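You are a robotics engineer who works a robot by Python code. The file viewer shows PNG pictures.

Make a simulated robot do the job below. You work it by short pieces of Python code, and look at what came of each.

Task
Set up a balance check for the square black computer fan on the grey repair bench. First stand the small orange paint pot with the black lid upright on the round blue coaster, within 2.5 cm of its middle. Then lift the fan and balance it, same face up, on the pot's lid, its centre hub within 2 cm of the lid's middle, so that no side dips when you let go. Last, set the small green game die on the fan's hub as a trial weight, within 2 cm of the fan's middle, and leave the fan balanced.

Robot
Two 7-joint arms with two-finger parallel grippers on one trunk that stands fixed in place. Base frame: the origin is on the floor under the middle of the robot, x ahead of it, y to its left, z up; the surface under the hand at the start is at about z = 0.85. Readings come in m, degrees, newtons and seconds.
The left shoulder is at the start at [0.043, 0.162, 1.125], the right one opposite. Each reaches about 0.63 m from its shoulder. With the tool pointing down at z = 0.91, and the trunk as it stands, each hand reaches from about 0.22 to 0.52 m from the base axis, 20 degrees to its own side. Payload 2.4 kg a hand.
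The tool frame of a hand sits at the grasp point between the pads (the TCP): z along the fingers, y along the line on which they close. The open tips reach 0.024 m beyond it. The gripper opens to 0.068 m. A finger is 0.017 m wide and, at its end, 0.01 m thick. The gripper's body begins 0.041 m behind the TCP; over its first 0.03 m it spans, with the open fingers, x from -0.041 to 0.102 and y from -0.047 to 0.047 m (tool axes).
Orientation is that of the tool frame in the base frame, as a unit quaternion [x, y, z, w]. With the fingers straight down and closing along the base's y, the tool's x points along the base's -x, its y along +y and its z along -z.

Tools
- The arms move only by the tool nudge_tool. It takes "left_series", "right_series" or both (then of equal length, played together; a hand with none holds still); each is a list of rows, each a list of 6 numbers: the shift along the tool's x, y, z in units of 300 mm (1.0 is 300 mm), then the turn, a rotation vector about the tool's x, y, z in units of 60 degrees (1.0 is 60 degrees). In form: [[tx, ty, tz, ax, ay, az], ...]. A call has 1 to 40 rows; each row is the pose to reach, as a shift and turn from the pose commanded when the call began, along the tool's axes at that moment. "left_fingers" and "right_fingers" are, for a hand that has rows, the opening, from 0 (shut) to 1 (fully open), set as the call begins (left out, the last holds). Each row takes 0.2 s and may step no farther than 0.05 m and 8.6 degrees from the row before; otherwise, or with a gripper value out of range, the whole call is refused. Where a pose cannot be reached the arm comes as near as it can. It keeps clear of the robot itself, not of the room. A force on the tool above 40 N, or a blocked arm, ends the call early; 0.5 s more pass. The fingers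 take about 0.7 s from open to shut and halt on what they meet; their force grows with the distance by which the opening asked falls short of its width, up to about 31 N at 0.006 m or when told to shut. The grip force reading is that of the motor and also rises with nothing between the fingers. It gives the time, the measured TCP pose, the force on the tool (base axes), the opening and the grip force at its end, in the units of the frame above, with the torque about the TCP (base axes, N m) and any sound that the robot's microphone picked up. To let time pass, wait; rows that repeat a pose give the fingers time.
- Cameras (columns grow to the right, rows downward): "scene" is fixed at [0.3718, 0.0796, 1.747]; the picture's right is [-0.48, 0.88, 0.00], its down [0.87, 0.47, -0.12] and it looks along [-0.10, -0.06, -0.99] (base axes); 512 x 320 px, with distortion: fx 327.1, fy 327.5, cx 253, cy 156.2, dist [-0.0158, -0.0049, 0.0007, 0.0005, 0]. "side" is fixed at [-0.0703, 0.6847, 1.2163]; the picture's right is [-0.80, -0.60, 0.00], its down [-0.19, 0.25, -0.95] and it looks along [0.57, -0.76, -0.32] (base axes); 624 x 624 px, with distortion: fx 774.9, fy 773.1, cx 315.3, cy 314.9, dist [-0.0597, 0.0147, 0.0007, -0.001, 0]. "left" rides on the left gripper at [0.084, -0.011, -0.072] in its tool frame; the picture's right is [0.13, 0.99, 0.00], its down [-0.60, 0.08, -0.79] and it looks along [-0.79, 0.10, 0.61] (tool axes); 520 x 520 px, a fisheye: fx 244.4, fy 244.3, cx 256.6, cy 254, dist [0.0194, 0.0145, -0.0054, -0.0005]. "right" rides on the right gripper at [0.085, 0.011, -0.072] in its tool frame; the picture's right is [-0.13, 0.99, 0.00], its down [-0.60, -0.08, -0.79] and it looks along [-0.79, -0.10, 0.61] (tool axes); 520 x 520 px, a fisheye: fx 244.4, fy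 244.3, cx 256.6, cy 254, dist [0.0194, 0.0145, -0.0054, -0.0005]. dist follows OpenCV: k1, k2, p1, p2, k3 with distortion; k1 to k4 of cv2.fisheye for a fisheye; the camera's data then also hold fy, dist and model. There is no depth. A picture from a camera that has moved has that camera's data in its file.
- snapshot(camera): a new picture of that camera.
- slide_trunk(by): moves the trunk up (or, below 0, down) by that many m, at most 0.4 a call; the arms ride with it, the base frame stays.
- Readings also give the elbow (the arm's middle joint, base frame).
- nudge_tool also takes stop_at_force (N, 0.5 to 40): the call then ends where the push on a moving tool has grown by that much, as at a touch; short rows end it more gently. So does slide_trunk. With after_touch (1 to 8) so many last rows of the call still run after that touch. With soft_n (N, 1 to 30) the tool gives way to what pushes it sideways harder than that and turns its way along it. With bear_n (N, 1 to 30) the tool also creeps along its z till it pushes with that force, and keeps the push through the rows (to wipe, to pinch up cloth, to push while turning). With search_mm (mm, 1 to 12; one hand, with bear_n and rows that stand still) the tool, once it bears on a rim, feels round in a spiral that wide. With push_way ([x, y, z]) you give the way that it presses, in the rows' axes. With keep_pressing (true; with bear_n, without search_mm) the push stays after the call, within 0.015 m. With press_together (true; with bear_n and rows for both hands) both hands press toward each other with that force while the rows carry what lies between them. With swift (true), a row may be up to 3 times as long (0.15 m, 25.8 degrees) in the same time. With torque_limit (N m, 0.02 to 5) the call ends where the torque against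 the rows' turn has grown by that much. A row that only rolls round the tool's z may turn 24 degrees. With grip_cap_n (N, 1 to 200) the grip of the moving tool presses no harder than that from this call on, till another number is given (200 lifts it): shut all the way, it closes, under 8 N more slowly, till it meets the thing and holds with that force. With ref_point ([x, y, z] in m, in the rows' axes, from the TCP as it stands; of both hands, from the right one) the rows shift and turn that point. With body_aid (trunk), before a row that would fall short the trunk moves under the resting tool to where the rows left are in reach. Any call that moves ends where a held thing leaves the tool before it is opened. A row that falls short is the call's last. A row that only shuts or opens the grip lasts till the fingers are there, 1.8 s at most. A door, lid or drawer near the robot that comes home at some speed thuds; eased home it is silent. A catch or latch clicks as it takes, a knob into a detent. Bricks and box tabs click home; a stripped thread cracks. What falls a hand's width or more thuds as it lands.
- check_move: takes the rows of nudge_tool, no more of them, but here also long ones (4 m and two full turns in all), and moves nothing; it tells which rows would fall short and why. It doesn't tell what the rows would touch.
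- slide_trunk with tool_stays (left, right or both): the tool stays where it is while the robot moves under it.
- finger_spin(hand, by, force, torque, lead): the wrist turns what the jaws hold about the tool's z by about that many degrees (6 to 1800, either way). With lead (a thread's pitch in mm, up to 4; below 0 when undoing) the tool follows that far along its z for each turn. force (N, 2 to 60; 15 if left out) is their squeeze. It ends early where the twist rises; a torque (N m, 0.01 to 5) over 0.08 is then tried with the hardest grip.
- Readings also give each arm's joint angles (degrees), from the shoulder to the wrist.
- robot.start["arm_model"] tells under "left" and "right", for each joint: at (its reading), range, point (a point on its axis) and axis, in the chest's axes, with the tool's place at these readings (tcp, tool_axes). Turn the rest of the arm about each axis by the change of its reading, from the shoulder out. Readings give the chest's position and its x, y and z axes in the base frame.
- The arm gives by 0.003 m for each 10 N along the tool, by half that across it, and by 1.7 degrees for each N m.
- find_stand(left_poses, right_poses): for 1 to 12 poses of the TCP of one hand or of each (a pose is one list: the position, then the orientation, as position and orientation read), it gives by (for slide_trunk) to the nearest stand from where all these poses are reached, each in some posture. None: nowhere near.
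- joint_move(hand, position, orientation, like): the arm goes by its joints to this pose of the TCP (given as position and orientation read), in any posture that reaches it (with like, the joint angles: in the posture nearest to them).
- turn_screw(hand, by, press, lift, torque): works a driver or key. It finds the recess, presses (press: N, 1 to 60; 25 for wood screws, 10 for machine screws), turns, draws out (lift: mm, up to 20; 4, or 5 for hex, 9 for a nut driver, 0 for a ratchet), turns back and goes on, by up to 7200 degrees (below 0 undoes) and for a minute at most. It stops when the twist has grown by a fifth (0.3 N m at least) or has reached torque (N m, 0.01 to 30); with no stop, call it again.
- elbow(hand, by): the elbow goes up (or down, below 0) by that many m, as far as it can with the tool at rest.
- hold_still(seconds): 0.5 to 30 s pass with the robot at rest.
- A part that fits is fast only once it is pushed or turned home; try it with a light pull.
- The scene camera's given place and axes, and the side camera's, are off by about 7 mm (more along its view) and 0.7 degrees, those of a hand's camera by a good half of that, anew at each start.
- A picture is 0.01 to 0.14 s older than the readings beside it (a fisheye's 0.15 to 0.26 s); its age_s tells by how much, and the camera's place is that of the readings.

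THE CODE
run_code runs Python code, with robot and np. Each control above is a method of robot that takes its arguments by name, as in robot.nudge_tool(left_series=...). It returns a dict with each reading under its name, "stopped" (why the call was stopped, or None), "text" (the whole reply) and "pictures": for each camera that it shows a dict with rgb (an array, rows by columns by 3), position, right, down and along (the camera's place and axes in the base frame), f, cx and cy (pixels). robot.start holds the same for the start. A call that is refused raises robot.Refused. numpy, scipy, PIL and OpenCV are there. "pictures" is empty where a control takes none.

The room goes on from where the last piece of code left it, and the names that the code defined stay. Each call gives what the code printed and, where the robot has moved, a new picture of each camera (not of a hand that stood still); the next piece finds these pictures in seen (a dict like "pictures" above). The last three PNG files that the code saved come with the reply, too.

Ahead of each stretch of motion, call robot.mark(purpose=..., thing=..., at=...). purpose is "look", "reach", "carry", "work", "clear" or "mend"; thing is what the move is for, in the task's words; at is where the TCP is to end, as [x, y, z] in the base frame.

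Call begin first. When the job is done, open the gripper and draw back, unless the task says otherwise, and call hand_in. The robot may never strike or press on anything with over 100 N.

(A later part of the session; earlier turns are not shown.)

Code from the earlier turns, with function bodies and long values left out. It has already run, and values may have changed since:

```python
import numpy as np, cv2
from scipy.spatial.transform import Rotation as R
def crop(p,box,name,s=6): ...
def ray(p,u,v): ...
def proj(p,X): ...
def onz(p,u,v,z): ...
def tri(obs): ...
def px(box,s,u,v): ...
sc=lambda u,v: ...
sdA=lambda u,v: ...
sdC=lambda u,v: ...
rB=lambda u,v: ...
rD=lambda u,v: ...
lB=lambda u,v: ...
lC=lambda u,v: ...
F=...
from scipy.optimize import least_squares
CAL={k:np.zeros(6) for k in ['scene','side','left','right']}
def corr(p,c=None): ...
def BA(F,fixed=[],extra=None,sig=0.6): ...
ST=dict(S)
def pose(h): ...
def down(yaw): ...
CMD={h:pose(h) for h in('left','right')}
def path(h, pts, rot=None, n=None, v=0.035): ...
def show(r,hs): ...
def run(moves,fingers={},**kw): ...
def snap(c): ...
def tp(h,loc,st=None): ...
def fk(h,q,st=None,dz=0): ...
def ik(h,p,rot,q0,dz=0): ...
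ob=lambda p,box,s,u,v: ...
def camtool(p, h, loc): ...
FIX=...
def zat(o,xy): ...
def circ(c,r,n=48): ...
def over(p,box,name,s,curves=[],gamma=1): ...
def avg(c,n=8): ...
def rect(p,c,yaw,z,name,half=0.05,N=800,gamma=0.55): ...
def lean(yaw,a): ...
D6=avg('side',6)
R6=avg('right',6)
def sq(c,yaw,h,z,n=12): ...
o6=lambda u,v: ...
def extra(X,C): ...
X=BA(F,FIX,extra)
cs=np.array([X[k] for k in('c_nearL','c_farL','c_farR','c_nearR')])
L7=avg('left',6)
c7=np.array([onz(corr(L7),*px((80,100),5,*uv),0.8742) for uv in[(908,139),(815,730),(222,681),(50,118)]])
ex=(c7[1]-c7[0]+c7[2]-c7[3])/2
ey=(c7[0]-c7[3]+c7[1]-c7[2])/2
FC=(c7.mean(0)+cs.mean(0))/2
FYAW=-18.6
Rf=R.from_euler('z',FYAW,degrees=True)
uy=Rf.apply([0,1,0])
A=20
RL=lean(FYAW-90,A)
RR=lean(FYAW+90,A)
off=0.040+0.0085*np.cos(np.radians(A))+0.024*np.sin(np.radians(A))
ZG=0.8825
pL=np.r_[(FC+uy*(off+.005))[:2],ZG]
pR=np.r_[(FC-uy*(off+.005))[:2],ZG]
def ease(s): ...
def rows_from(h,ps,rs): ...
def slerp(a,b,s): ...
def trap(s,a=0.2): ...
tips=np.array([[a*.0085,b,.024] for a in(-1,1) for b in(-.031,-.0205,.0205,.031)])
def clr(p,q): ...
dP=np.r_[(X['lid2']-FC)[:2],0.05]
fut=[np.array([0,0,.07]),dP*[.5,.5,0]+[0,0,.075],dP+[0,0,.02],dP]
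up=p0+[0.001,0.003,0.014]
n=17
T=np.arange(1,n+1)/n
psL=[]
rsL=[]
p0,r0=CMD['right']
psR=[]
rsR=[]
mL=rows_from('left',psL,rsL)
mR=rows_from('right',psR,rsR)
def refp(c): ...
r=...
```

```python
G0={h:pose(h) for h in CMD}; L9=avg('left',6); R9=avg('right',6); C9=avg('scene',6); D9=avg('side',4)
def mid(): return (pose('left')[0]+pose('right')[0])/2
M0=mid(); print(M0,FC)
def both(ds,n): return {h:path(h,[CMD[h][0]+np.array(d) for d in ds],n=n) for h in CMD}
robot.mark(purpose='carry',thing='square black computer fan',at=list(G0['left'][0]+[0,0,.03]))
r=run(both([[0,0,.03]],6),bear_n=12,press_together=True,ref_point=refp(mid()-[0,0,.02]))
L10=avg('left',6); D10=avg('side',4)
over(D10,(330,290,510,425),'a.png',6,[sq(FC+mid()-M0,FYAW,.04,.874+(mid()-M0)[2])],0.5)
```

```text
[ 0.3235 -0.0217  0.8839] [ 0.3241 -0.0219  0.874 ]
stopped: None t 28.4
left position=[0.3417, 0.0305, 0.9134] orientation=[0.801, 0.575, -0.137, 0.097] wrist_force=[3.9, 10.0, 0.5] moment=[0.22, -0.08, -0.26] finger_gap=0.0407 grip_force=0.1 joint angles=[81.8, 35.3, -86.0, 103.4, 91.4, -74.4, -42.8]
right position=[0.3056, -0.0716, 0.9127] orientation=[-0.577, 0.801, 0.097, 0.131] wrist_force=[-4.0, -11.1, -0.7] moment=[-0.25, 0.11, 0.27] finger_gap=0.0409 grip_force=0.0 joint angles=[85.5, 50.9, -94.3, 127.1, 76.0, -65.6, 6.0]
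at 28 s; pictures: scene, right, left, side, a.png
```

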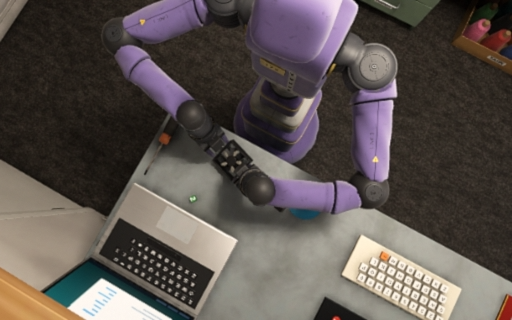

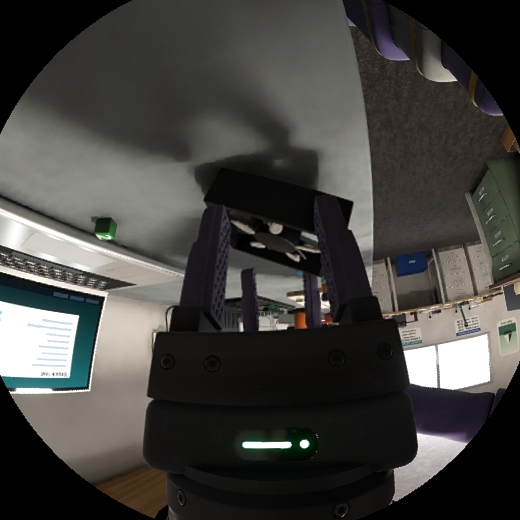

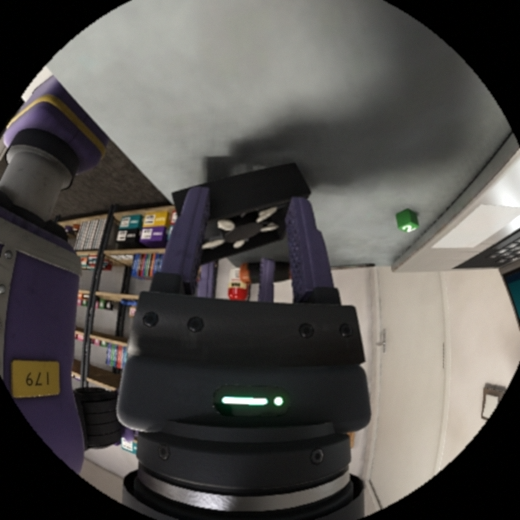

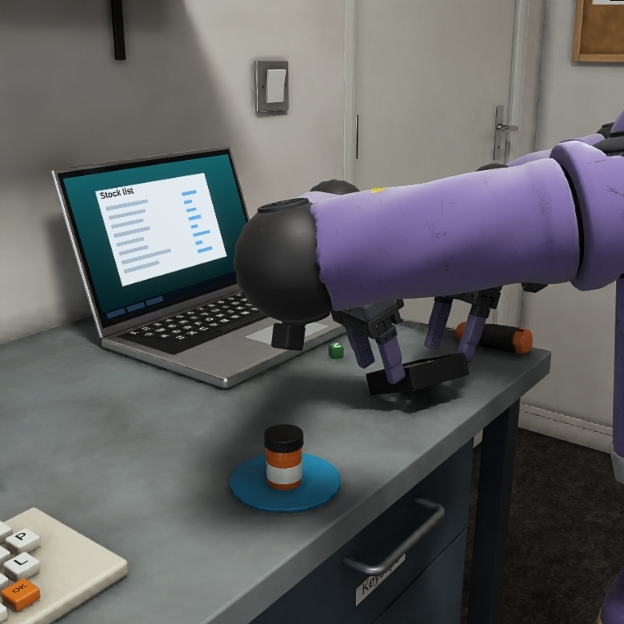

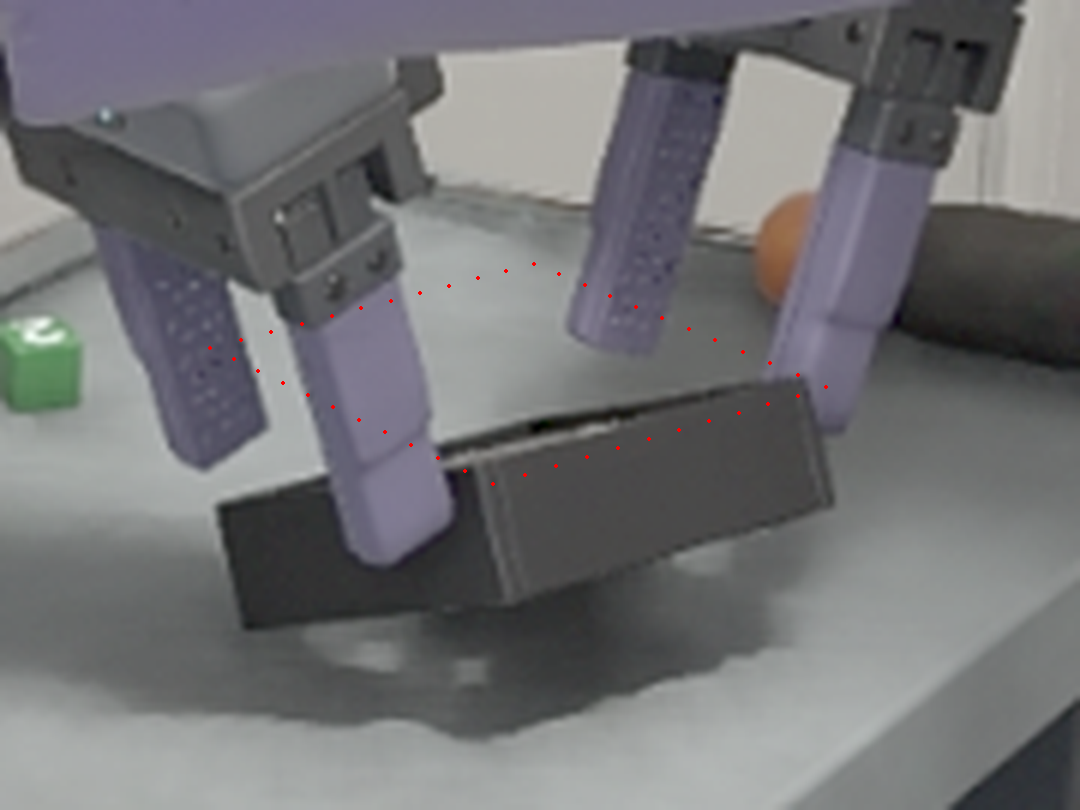

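```python
R10=avg('right',6); L10=avg('left',6); D10=avg('side',4); C10=avg('scene',4)
def tipsof(h,st=None):
    st=st or ST; g=st[h+'_finger_gap']/2
    return [tp(h,[a*.0085,b,.024],st) for a in(-1,1) for b in(-g-.01,-g,g,g+.01)]
over(L10,(160,145,340,300),'a.png',6,[tipsof('left'),tipsof('right')],0.45)
over(R10,(185,150,365,305),'b.png',6,[tipsof('left'),tipsof('right')],0.4)
over(D9,(330,290,510,425),'c.png',6,[sq(FC,FYAW,.04,.874)],0.5)
for h in CMD:
    for q in(G0[h][1],pose(h)[1]): print(h,np.degrees((q*CMD[h][1].inv()).as_rotvec()))
```

```text
left [ 0.7565 -0.1356  0.2505]
left [ 0.6811 -0.0994 -0.0762]
right [-1.098   0.5197 -0.1919]
right [-1.1081  0.6257  0.1767]
at 28 s; pictures: a.png, b.png, c.png
```

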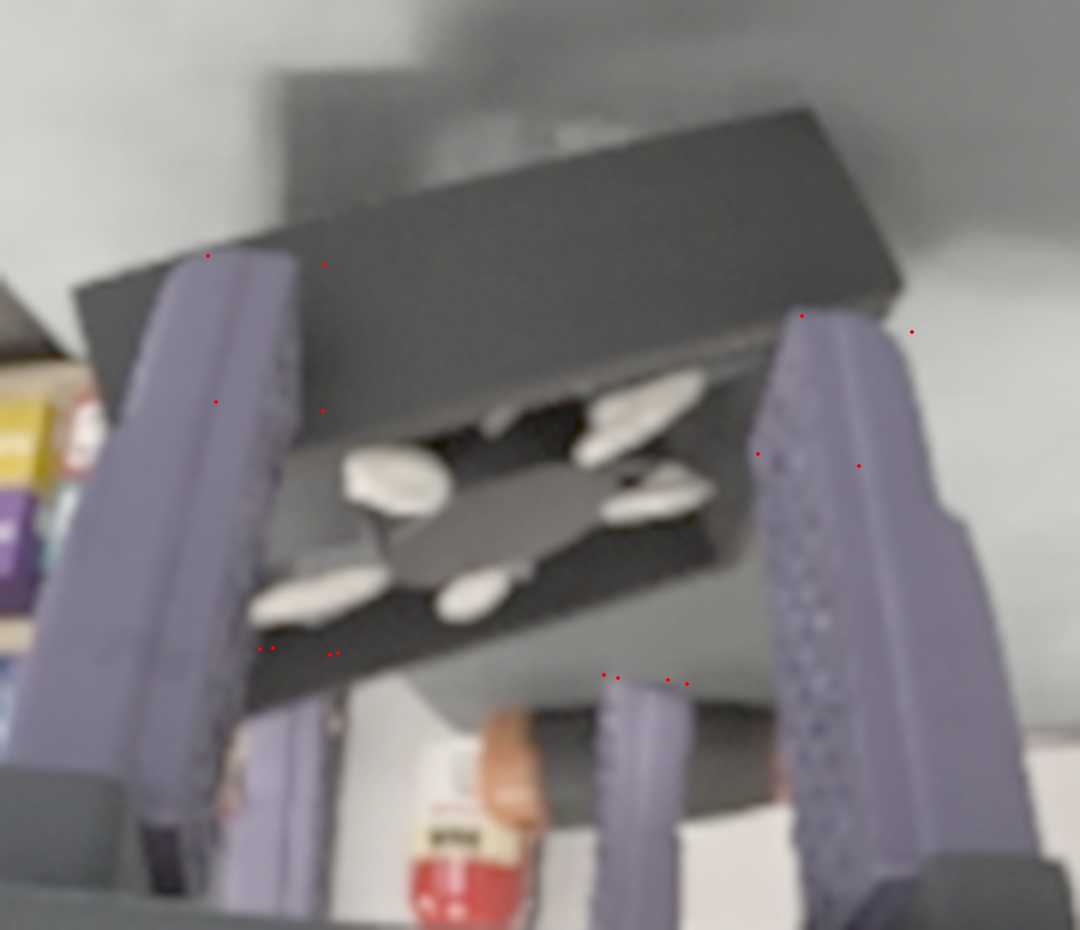

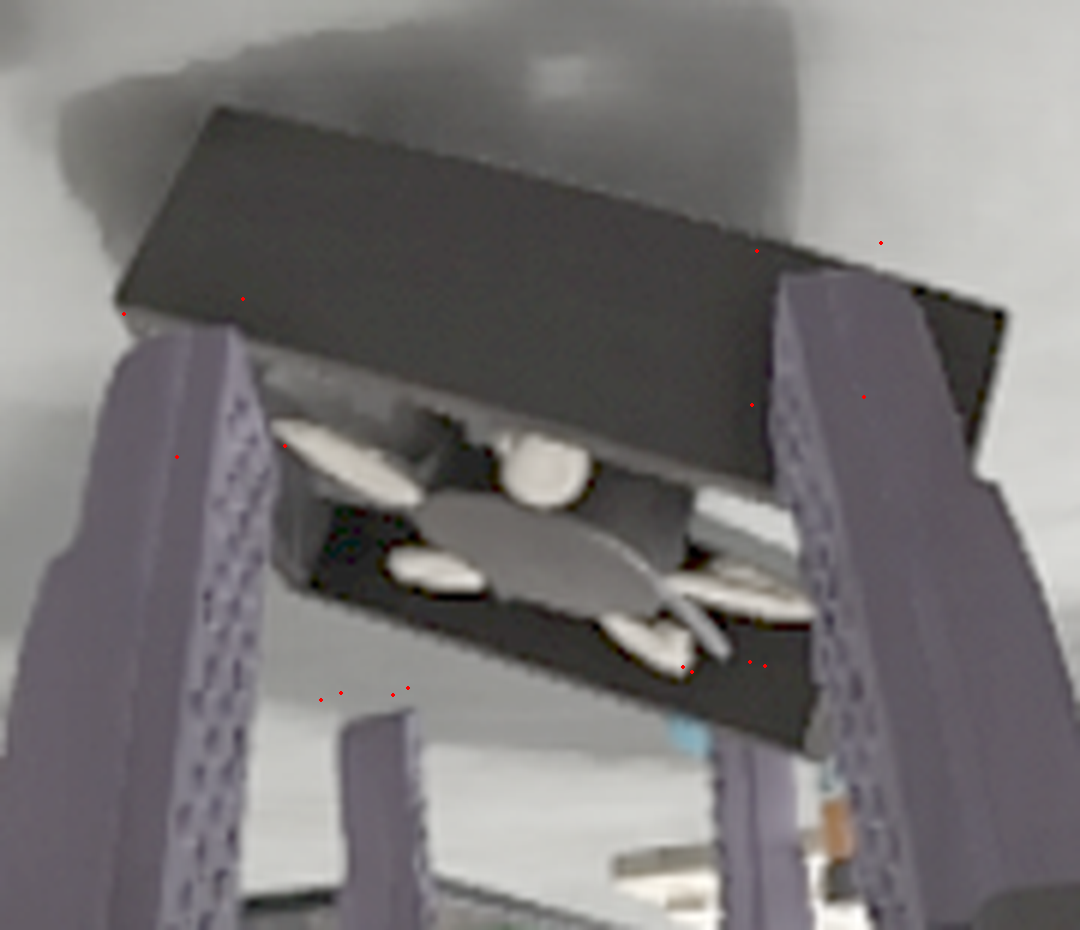

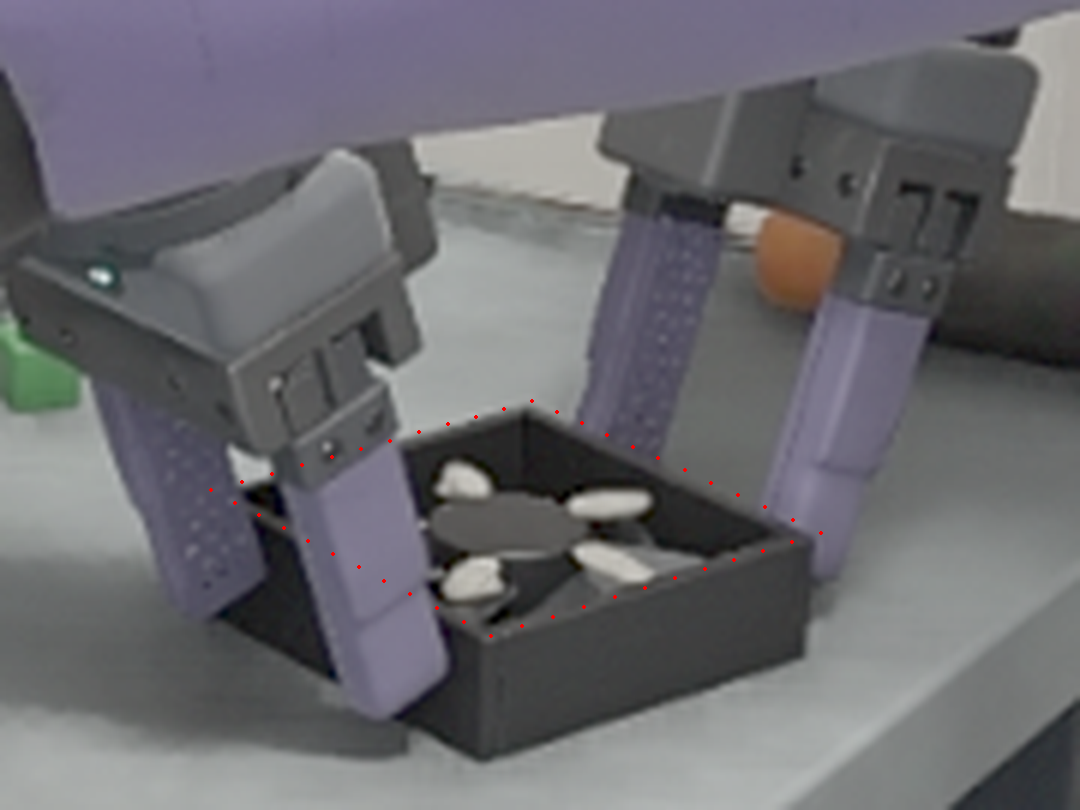

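```python
# right camera calibration from its own fingertips
for loc,uv in[([.0085,-.0205,.024],(235,325)),([-.0085,-.0205,.024],(279,465)),([.0085,.0205,.024],(779,273)),([-.0085,.0205,.024],(771,425))]:
    FIX.append((camtool(R10,'right',loc),ob(R10,(185,150),6,*uv),1.2))
for k,uv in[('c_nearR',(484,137)),('c_nearL',(707,445)),('c_farL',(400,754)),('c_farR',(148,515)),('hub',(439,462))]: F[k].insert(0,ob(R6,(390,80),8,*uv))
import io,contextlib
with contextlib.redirect_stdout(io.StringIO()): X=BA(F,FIX,extra)
print(CAL,X['lid2'],X['hub'],X['die'])
HF=0.0122
def fitfan(obs,c0):
    def f(x):
        q=R.from_euler('ZYX',x[3:],degrees=True)
        return np.concatenate([proj(corr(p),x[:3]+q.apply(l))[0]-[u,v] for l,(p,u,v) in obs])
    s=least_squares(f,np.r_[c0,FYAW,0,0],x_scale=[.001]*3+[1]*3,loss='soft_l1'); print('fan',s.x,'res',s.fun.round(1)); return s.x
cn=lambda a,b,c:[a*.0398,b*.0398,c*HF]
d_=lambda u,v:ob(D10,(330,290),6,u,v); l_=lambda u,v:ob(L10,(160,145),6,u,v); r_=lambda u,v:ob(R10,(185,150),6,u,v)
xf=fitfan([(cn(1,1,1),d_(216,505)),(cn(1,1,-1),d_(243,631)),(cn(-1,1,-1),d_(503,606)),(cn(-1,1,1),d_(473,461)),(cn(-1,-1,1),d_(806,376)),(cn(-1,-1,-1),d_(836,504)),
 (cn(1,1,-1),l_(812,103)),(cn(1,1,1),l_(906,286)),(cn(-1,1,-1),l_(72,289)),([0,0,.0103],l_(503,524)),
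 (cn(1,-1,-1),r_(219,104)),(cn(1,-1,1),r_(112,304)),(cn(-1,-1,-1),r_(1011,313)),([0,0,.0103],r_(540,555))],mid())
qf=R.from_euler('ZYX',xf[3:],degrees=True)
print('bottom z',[(xf[:3]+qf.apply(cn(a,b,-1)))[2].round(4) for a in(-1,1) for b in(-1,1)])
for h in CMD: print(h,qf.inv().apply(np.array(tipsof(h)[:4])-xf[:3]))
```

```text
{'scene': array([-0.0011,  0.0001, -0.0131, -0.0007, -0.0041, -0.0001]), 'side': array([ 0.0036,  0.0007,  0.0046, -0.0031, -0.0032,  0.0021]), 'left': array([ 0.0033,  0.0021,  0.0001, -0.0011,  0.0088, -0.0079]), 'right': array([-0.0057, -0.0041,  0.0106, -0.0044,  0.0078, -0.0002])} [0.3202 0.2126 0.8985] [ 0.3245 -0.0208  0.8719] [ 0.4632 -0.0636  0.8657]
fan [  0.3198  -0.018    0.878  -18.4349  24.0396   0.9039] res [-0.1 -0.5  0.2 -0.3  0.9 -0.7  0.6  0.5  0.7 -0.1  0.7  0.3  0.8 -1.1
  1.8 -0.3 -1.7 -0.9  0.   0.4 -0.2 -0.2 -0.4 -0.8  0.7  0.4 -0.6  1.3]
bottom z [np.float64(0.8825), np.float64(0.8837), np.float64(0.8501), np.float64(0.8513)]
left [[-0.0292  0.0372  0.0035]
 [-0.02    0.0372  0.0075]
 [ 0.0172  0.0373  0.024 ]
 [ 0.0263  0.0373  0.0281]]
right [[ 0.025  -0.0391  0.0277]
 [ 0.0159 -0.0392  0.0237]
 [-0.0216 -0.0394  0.0072]
 [-0.0307 -0.0395  0.0031]]
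at 28 s; pictures: none, as the robot has not moved
```

```python
mv={}; n=7
for h,sg in(('left',1),('right',-1)):
    p0,r0=CMD[h]; piv=p0+r0.apply([-.0085,-sg*.030,.024]); ps=[];rs=[]
    for t in np.arange(1,n+1)/n:
        Q=R.from_euler('z',sg*4*ease(t/.5),degrees=True)
        ps.append(piv+Q.apply(p0-piv)+[0,0,-.0278*ease(t)]); rs.append(Q*r0)
    mv[h]=rows_from(h,ps,rs); print(h,piv-p0,ps[-1]-p0)
robot.mark(purpose='mend',thing='square black computer fan',at=list(pose('left')[0]-[0,0,.028]))
r=run(mv,bear_n=10,press_together=True)
D11=avg('side',4); C11=avg('scene',6); L11=avg('left',4); R11=avg('right',4)
over(D11,(330,290,510,425),'a.png',6,[sq(FC,FYAW,.04,.874)],0.5)
over(C11,(195,125,270,200),'b.png',10,[sq(FC,FYAW,.04,.874)],0.5)
```

```text
left [-0.0336 -0.0058 -0.0196] [-0.0005  0.0023 -0.0278]
right [-0.0233  0.0249 -0.0196] [-0.0018 -0.0016 -0.0278]
stopped: None t 30.3
left position=[0.342, 0.0343, 0.8868] orientation=[0.783, 0.598, -0.135, 0.104] wrist_force=[2.5, 9.0, 0.0] moment=[0.23, -0.03, -0.19] finger_gap=0.0406 grip_force=0.1 joint angles=[78.1, 35.7, -87.5, 102.8, 87.2, -70.4, -40.5]
right position=[0.3035, -0.0741, 0.8859] orientation=[-0.55, 0.819, 0.094, 0.135] wrist_force=[-3.8, -9.2, -0.1] moment=[-0.15, 0.07, 0.16] finger_gap=0.0407 grip_force=0.0 joint angles=[81.0, 50.7, -96.3, 126.3, 68.8, -63.0, 10.8]
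at 30 s; pictures: scene, right, left, side, a.png, b.png
```

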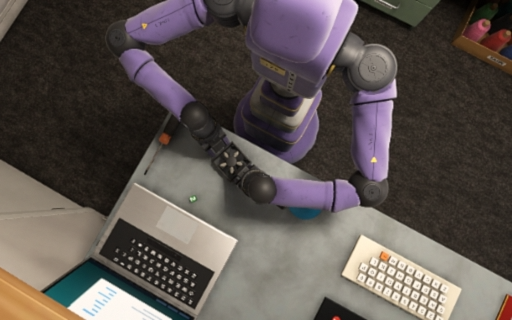

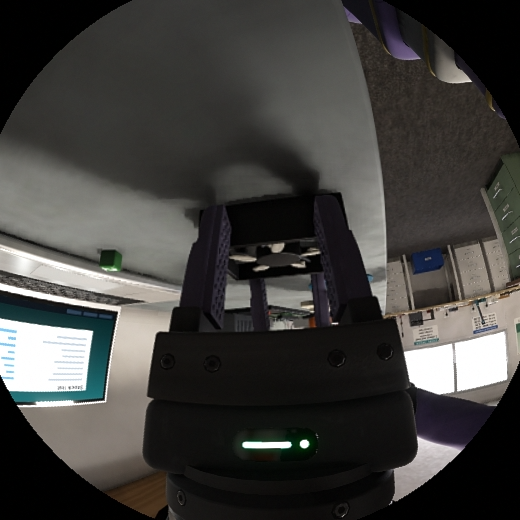

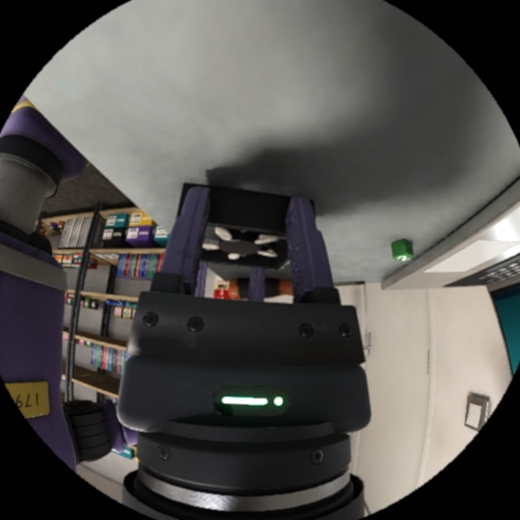

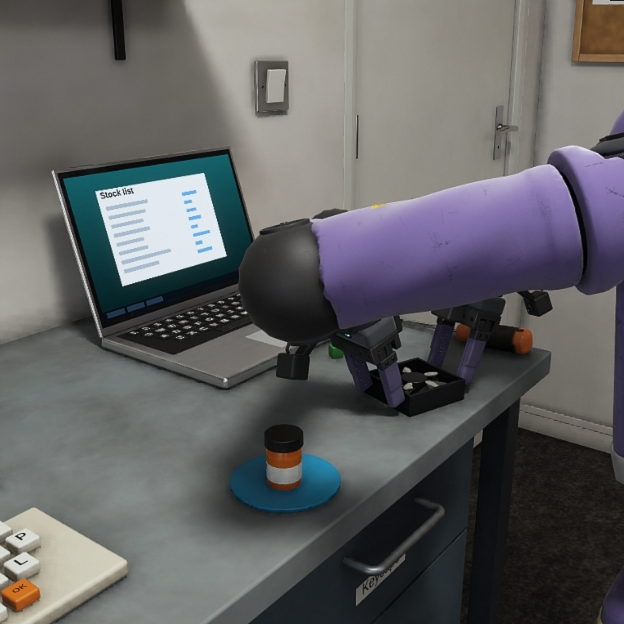

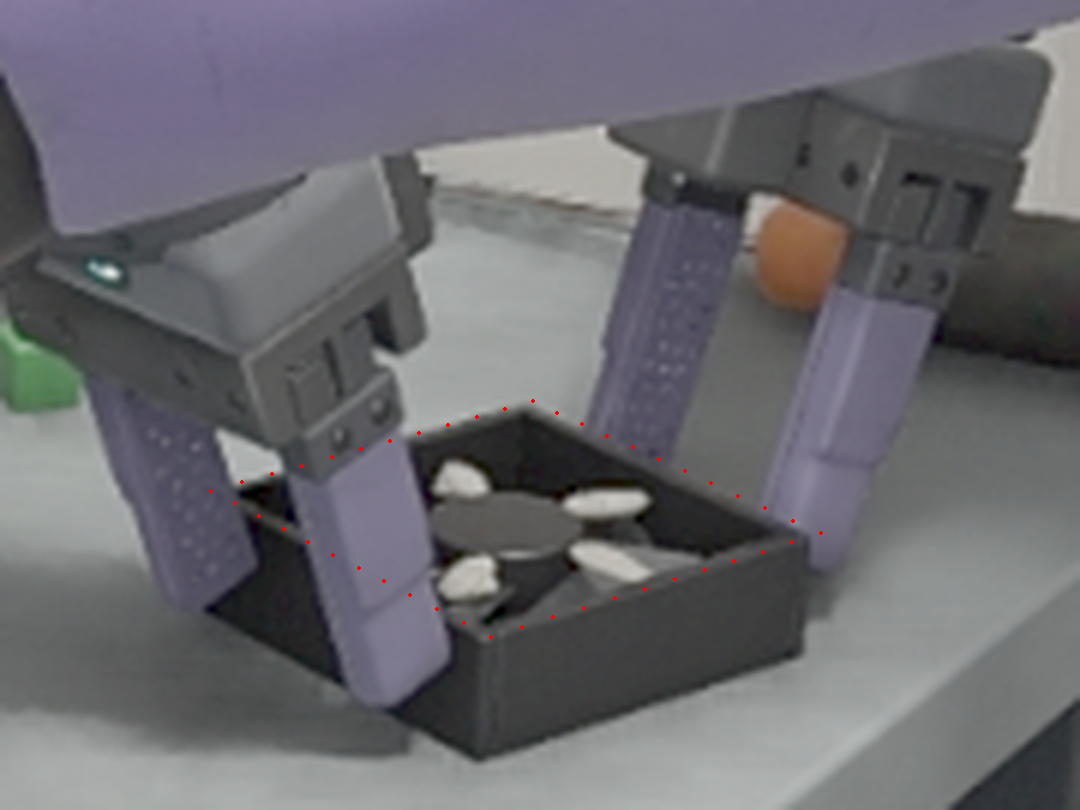

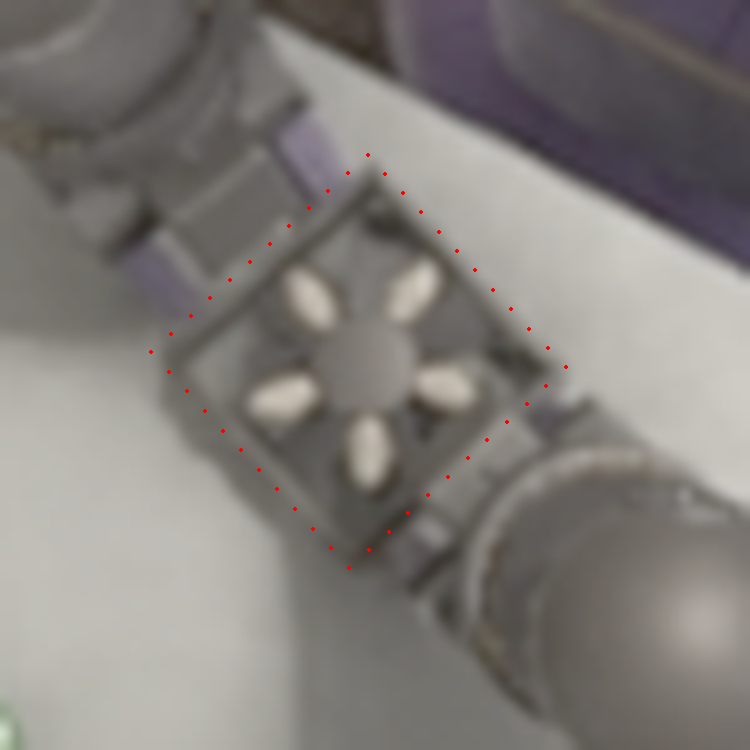

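```python
robot.mark(purpose='mend',thing='square black computer fan',at=list(pose('left')[0]+uy*.003))
r=run({'left':path('left',[CMD['left'][0]+uy*.005],n=2),'right':path('right',[CMD['right'][0]-uy*.005],n=2)})
FC2=FC+uy*.0018
tl=np.r_[(FC2+uy*(off+.001))[:2],ZG]; tr=np.r_[(FC2-uy*(off+.001))[:2],ZG]
robot.mark(purpose='reach',thing='square black computer fan',at=list(tl))
r=run({'left':path('left',[CMD['left'][0]+tl-pose('left')[0]],RL,n=4),'right':path('right',[CMD['right'][0]+tr-pose('right')[0]],RR,n=4)},{'right':0.0})
r=run({'left':path('left',[CMD['left'][0]],n=6),'right':path('right',[CMD['right'][0]],n=6)},bear_n=16,press_together=True,ref_point=refp([FC2[0],FC2[1],.863]))
print(r['left_mean force'],r['right_mean force'],np.linalg.norm(pose('left')[0]-pose('right')[0]))
D12=avg('side',4); C12=avg('scene',6); L12=avg('left',4); R12=avg('right',4)
over(D12,(330,290,510,425),'a.png',6,[sq(FC2,FYAW,.04,.874)],0.5)
over(C12,(195,125,270,200),'b.png',10,[sq(FC2,FYAW,.04,.874)],0.5)
```

```text
stopped: None t 31.3
left position=[0.3414, 0.0344, 0.887] orientation=[0.779, 0.603, -0.138, 0.105] wrist_force=[-0.5, -0.4, -0.9] moment=[0.02, 0.0, -0.03] finger_gap=0.0407 grip_force=0.2 joint angles=[77.9, 36.1, -87.4, 102.8, 87.3, -70.1, -40.3]
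right position=[0.3038, -0.0767, 0.8861] orientation=[-0.547, 0.82, 0.095, 0.14] wrist_force=[0.3, 0.6, -0.2] moment=[0.01, 0.02, -0.02] finger_gap=0.0409 grip_force=0.0 joint angles=[80.7, 51.7, -96.2, 126.9, 68.5, -62.3, 10.7]
stopped: None t 32.5
left position=[0.3431, 0.0356, 0.8819] orientation=[0.799, 0.575, -0.143, 0.099] wrist_force=[0.2, 0.9, -0.6] moment=[0.0, 0.0, 0.01] finger_gap=0.0407 grip_force=0.0 joint angles=[77.3, 35.1, -87.5, 100.3, 88.6, -70.8, -46.1]
right position=[0.3073, -0.0729, 0.8809] orientation=[-0.574, 0.801, 0.102, 0.138] wrist_force=[0.3, 0.4, -0.2] moment=[0.0, 0.01, -0.01] finger_gap=0.0001 grip_force=17.8 joint angles=[80.4, 50.8, -96.5, 124.3, 70.4, -60.9, 4.6]
stopped: None t 33.9
left position=[0.3425, 0.0333, 0.8824] orientation=[0.799, 0.577, -0.136, 0.097] wrist_force=[5.2, 14.5, 0.4] moment=[0.29, -0.1, -0.02] finger_gap=0.0407 grip_force=0.1 joint angles=[77.6, 34.5, -87.7, 100.8, 87.5, -71.1, -44.5]
right position=[0.3078, -0.0721, 0.8817] orientation=[-0.574, 0.802, 0.099, 0.132] wrist_force=[-4.9, -14.3, -1.1] moment=[-0.32, 0.1, 0.04] finger_gap=0.0001 grip_force=17.2 joint angles=[80.6, 49.7, -96.4, 124.0, 70.5, -62.1, 5.4]
[4.11, 12.82, 0.14] [-4.13, -12.86, 0.01] 0.11096729247845961
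at 34 s; pictures: scene, right, left, side, a.png, b.png
```

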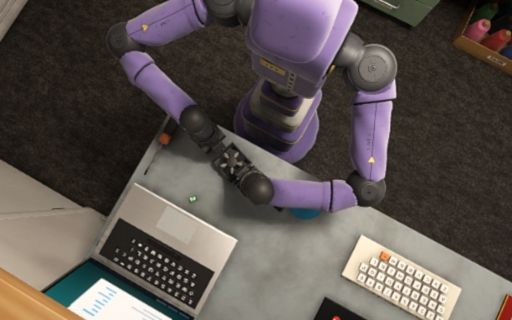

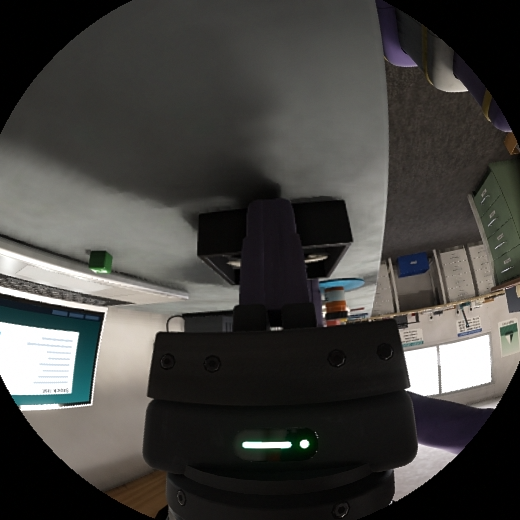

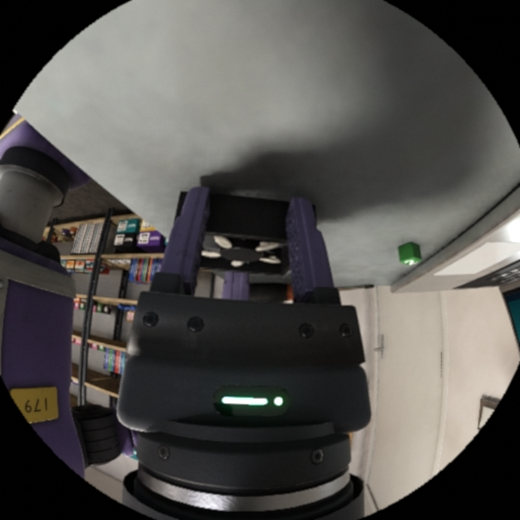

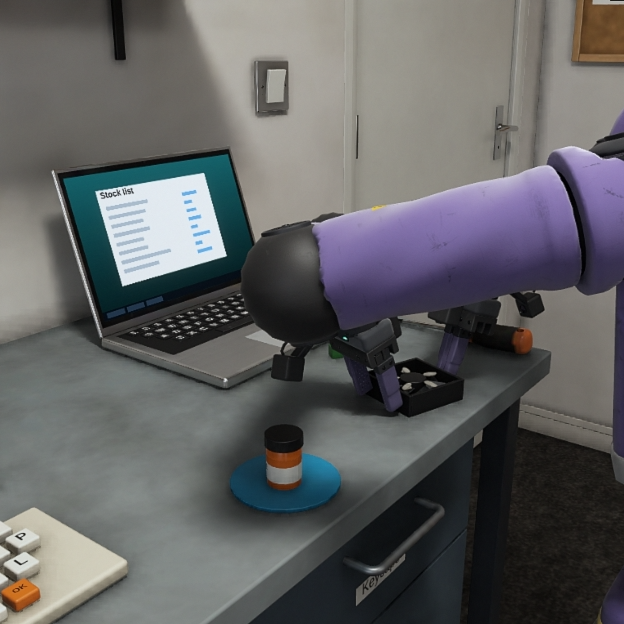

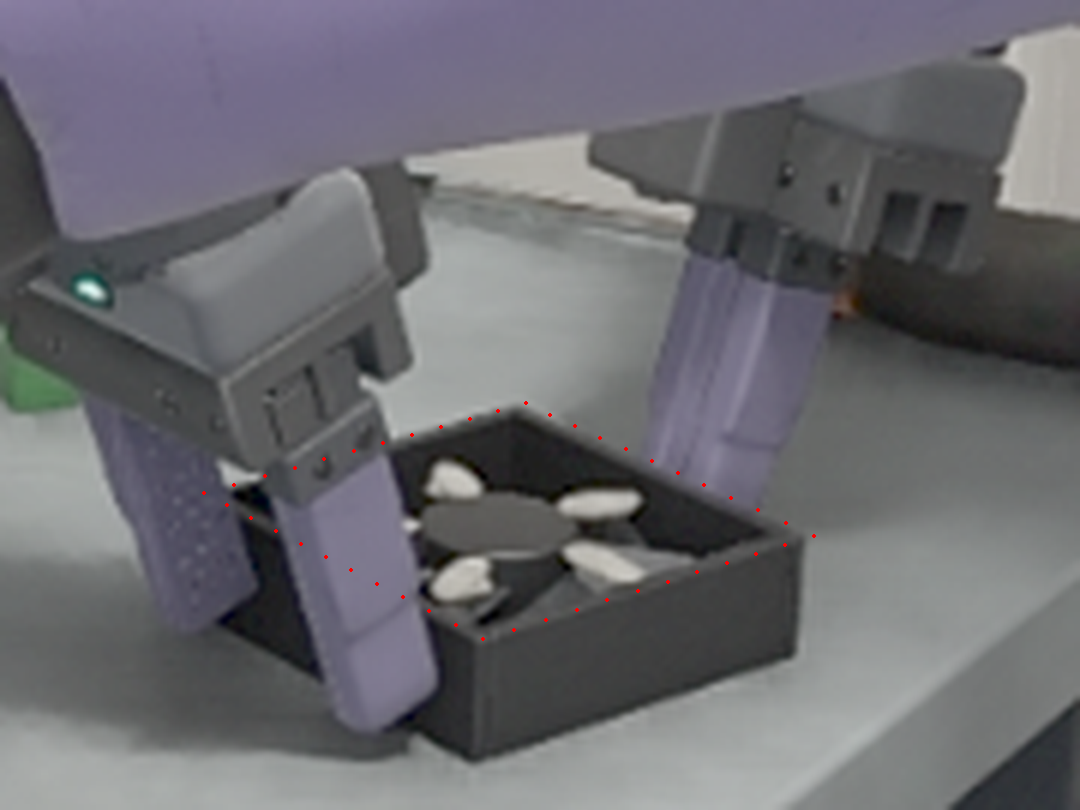

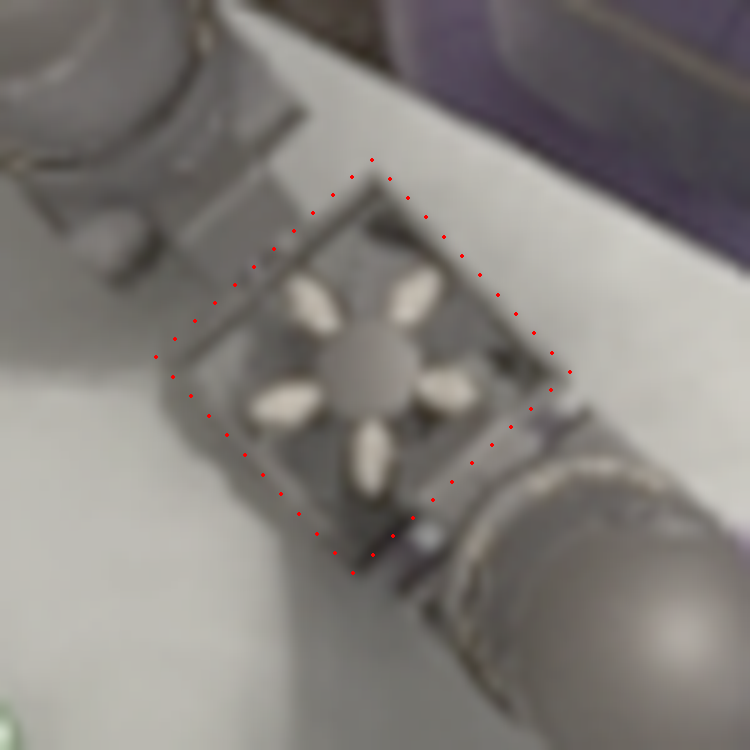

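```python
G0={h:pose(h) for h in CMD}; M0=mid(); print(M0)
robot.mark(purpose='carry',thing='square black computer fan',at=list(G0['left'][0]+[0,0,.03]))
r=run(both([[0,0,.03]],6),bear_n=16,press_together=True,ref_point=refp(mid()-[0,0,.02]))
print(np.linalg.norm(pose('left')[0]-pose('right')[0]))
D13=avg('side',4)
over(D13,(330,290,510,425),'a.png',6,[sq(mid(),FYAW,.04,.874+(mid()-M0)[2])],0.5)
```

```text
[ 0.3252 -0.0194  0.8821]
stopped: None t 35.6
left position=[0.3431, 0.0338, 0.9125] orientation=[0.799, 0.578, -0.135, 0.097] wrist_force=[5.6, 15.5, -0.6] moment=[0.31, -0.09, 0.04] finger_gap=0.0407 grip_force=0.0 joint angles=[80.9, 35.4, -85.3, 103.5, 90.5, -74.8, -42.5]
right position=[0.308, -0.0721, 0.9118] orientation=[-0.574, 0.802, 0.097, 0.132] wrist_force=[-6.6, -15.9, -2.0] moment=[-0.31, 0.12, 0.02] finger_gap=0.0001 grip_force=17.8 joint angles=[84.6, 50.6, -93.5, 126.6, 75.7, -65.9, 6.0]
0.11156751319268526
at 36 s; pictures: scene, right, left, side, a.png
```

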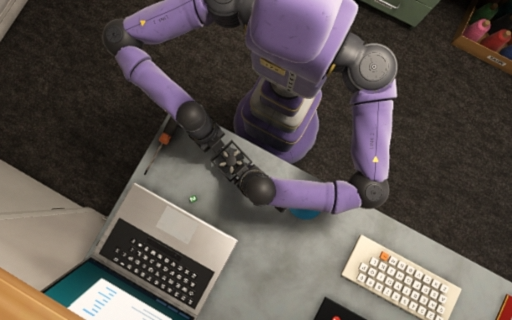

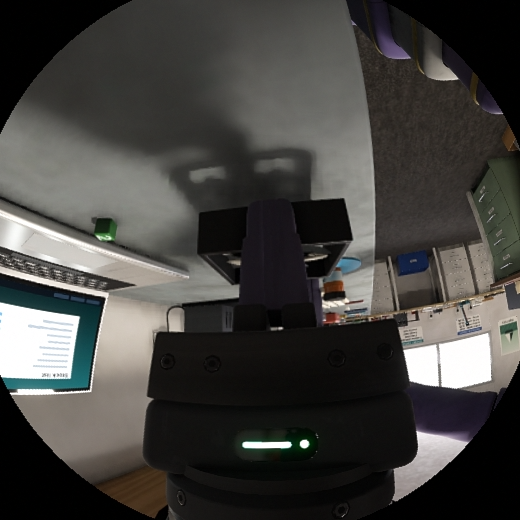

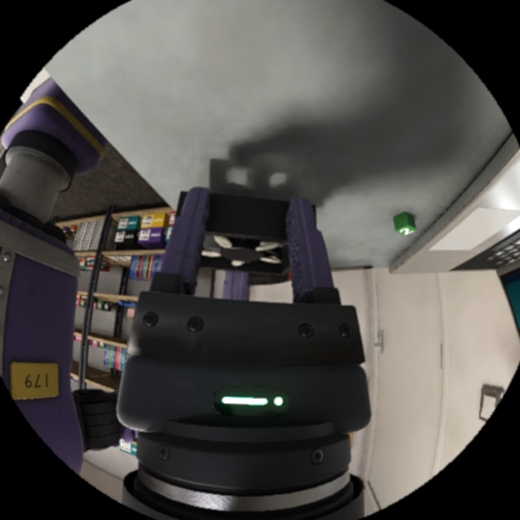

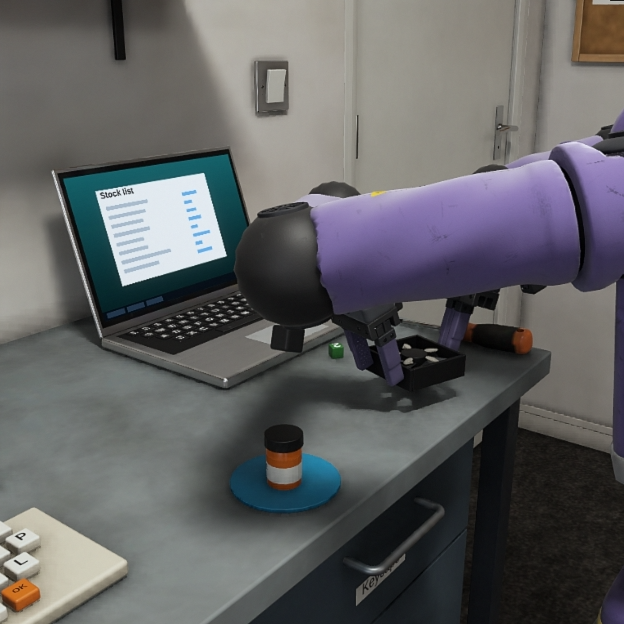

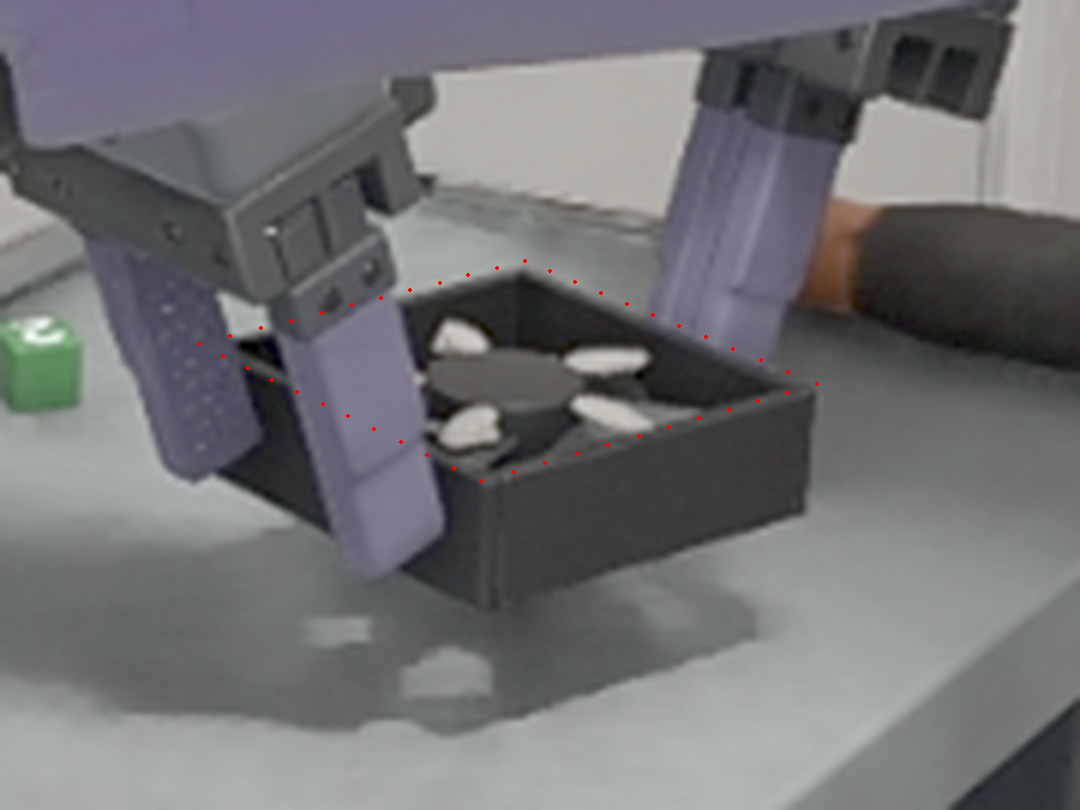

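```python
LID=np.array([0.3203,0.2126,0.8995])
d=np.r_[(LID-mid())[:2],0.030]
mv=both([[0,0.02,.055],[d[0],d[1]-.01,.06],d],22)
print(robot.check_move(left_series=mv['left'][0],right_series=mv['right'][0])['text'])
print(np.array([RL.apply(np.array(q[:3])*.3) for q in mv['left'][0]])[::3])
if 'every row' in robot.check_move(left_series=mv['left'][0],right_series=mv['right'][0])['text']:
    robot.mark(purpose='carry',thing='square black computer fan',at=list(pose('left')[0]+d))
    r=run(mv,bear_n=16,press_together=True,ref_point=refp(mid()-[0,0,.02]))
    print(mid(),np.linalg.norm(pose('left')[0]-pose('right')[0]))
    D14=avg('side',4);L14=avg('left',6);R14=avg('right',6);C14=avg('scene',6)
    zt=.874+(mid()-M0)[2]
    over(D14,(195,350,375,520),'a.png',6,[sq(mid(),FYAW,.04,zt),circ(LID,.017)],0.5)
    over(L14,(160,130,340,300),'b.png',6,[circ(LID-[0,0,.046],.0155)],0.45)
    over(R14,(185,130,365,300),'c.png',6,[circ(LID-[0,0,.046],.0155)],0.4)
```

```text
every row is in reach
[[-0.      0.0006  0.0014]
 [-0.0002  0.0134  0.0169]
 [-0.0009  0.0474  0.0335]
 [-0.002   0.0945  0.0441]
 [-0.0032  0.145   0.0482]
 [-0.0043  0.1907  0.0462]
 [-0.0051  0.2226  0.0383]
 [-0.0053  0.2318  0.03  ]]
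stopped: None t 40.4
left position=[0.3265, 0.2351, 0.9422] orientation=[0.797, 0.576, -0.149, 0.107] wrist_force=[6.3, 13.6, -1.1] moment=[-0.76, 0.29, 0.01] finger_gap=0.0407 grip_force=0.1 joint angles=[78.0, 71.8, -75.9, 103.6, 104.8, -84.4, -78.4]
right position=[0.3127, 0.1937, 0.9402] orientation=[-0.575, 0.798, 0.108, 0.146] wrist_force=[-6.5, -13.5, 0.7] moment=[0.78, -0.27, 0.03] finger_gap=0.0001 grip_force=17.3 joint angles=[87.3, -11.8, -89.3, 79.6, 74.7, -71.0, 20.9]
[0.3196 0.2144 0.9412] 0.04368523778120019
at 40 s; pictures: scene, right, left, side, a.png, b.png, c.png
```

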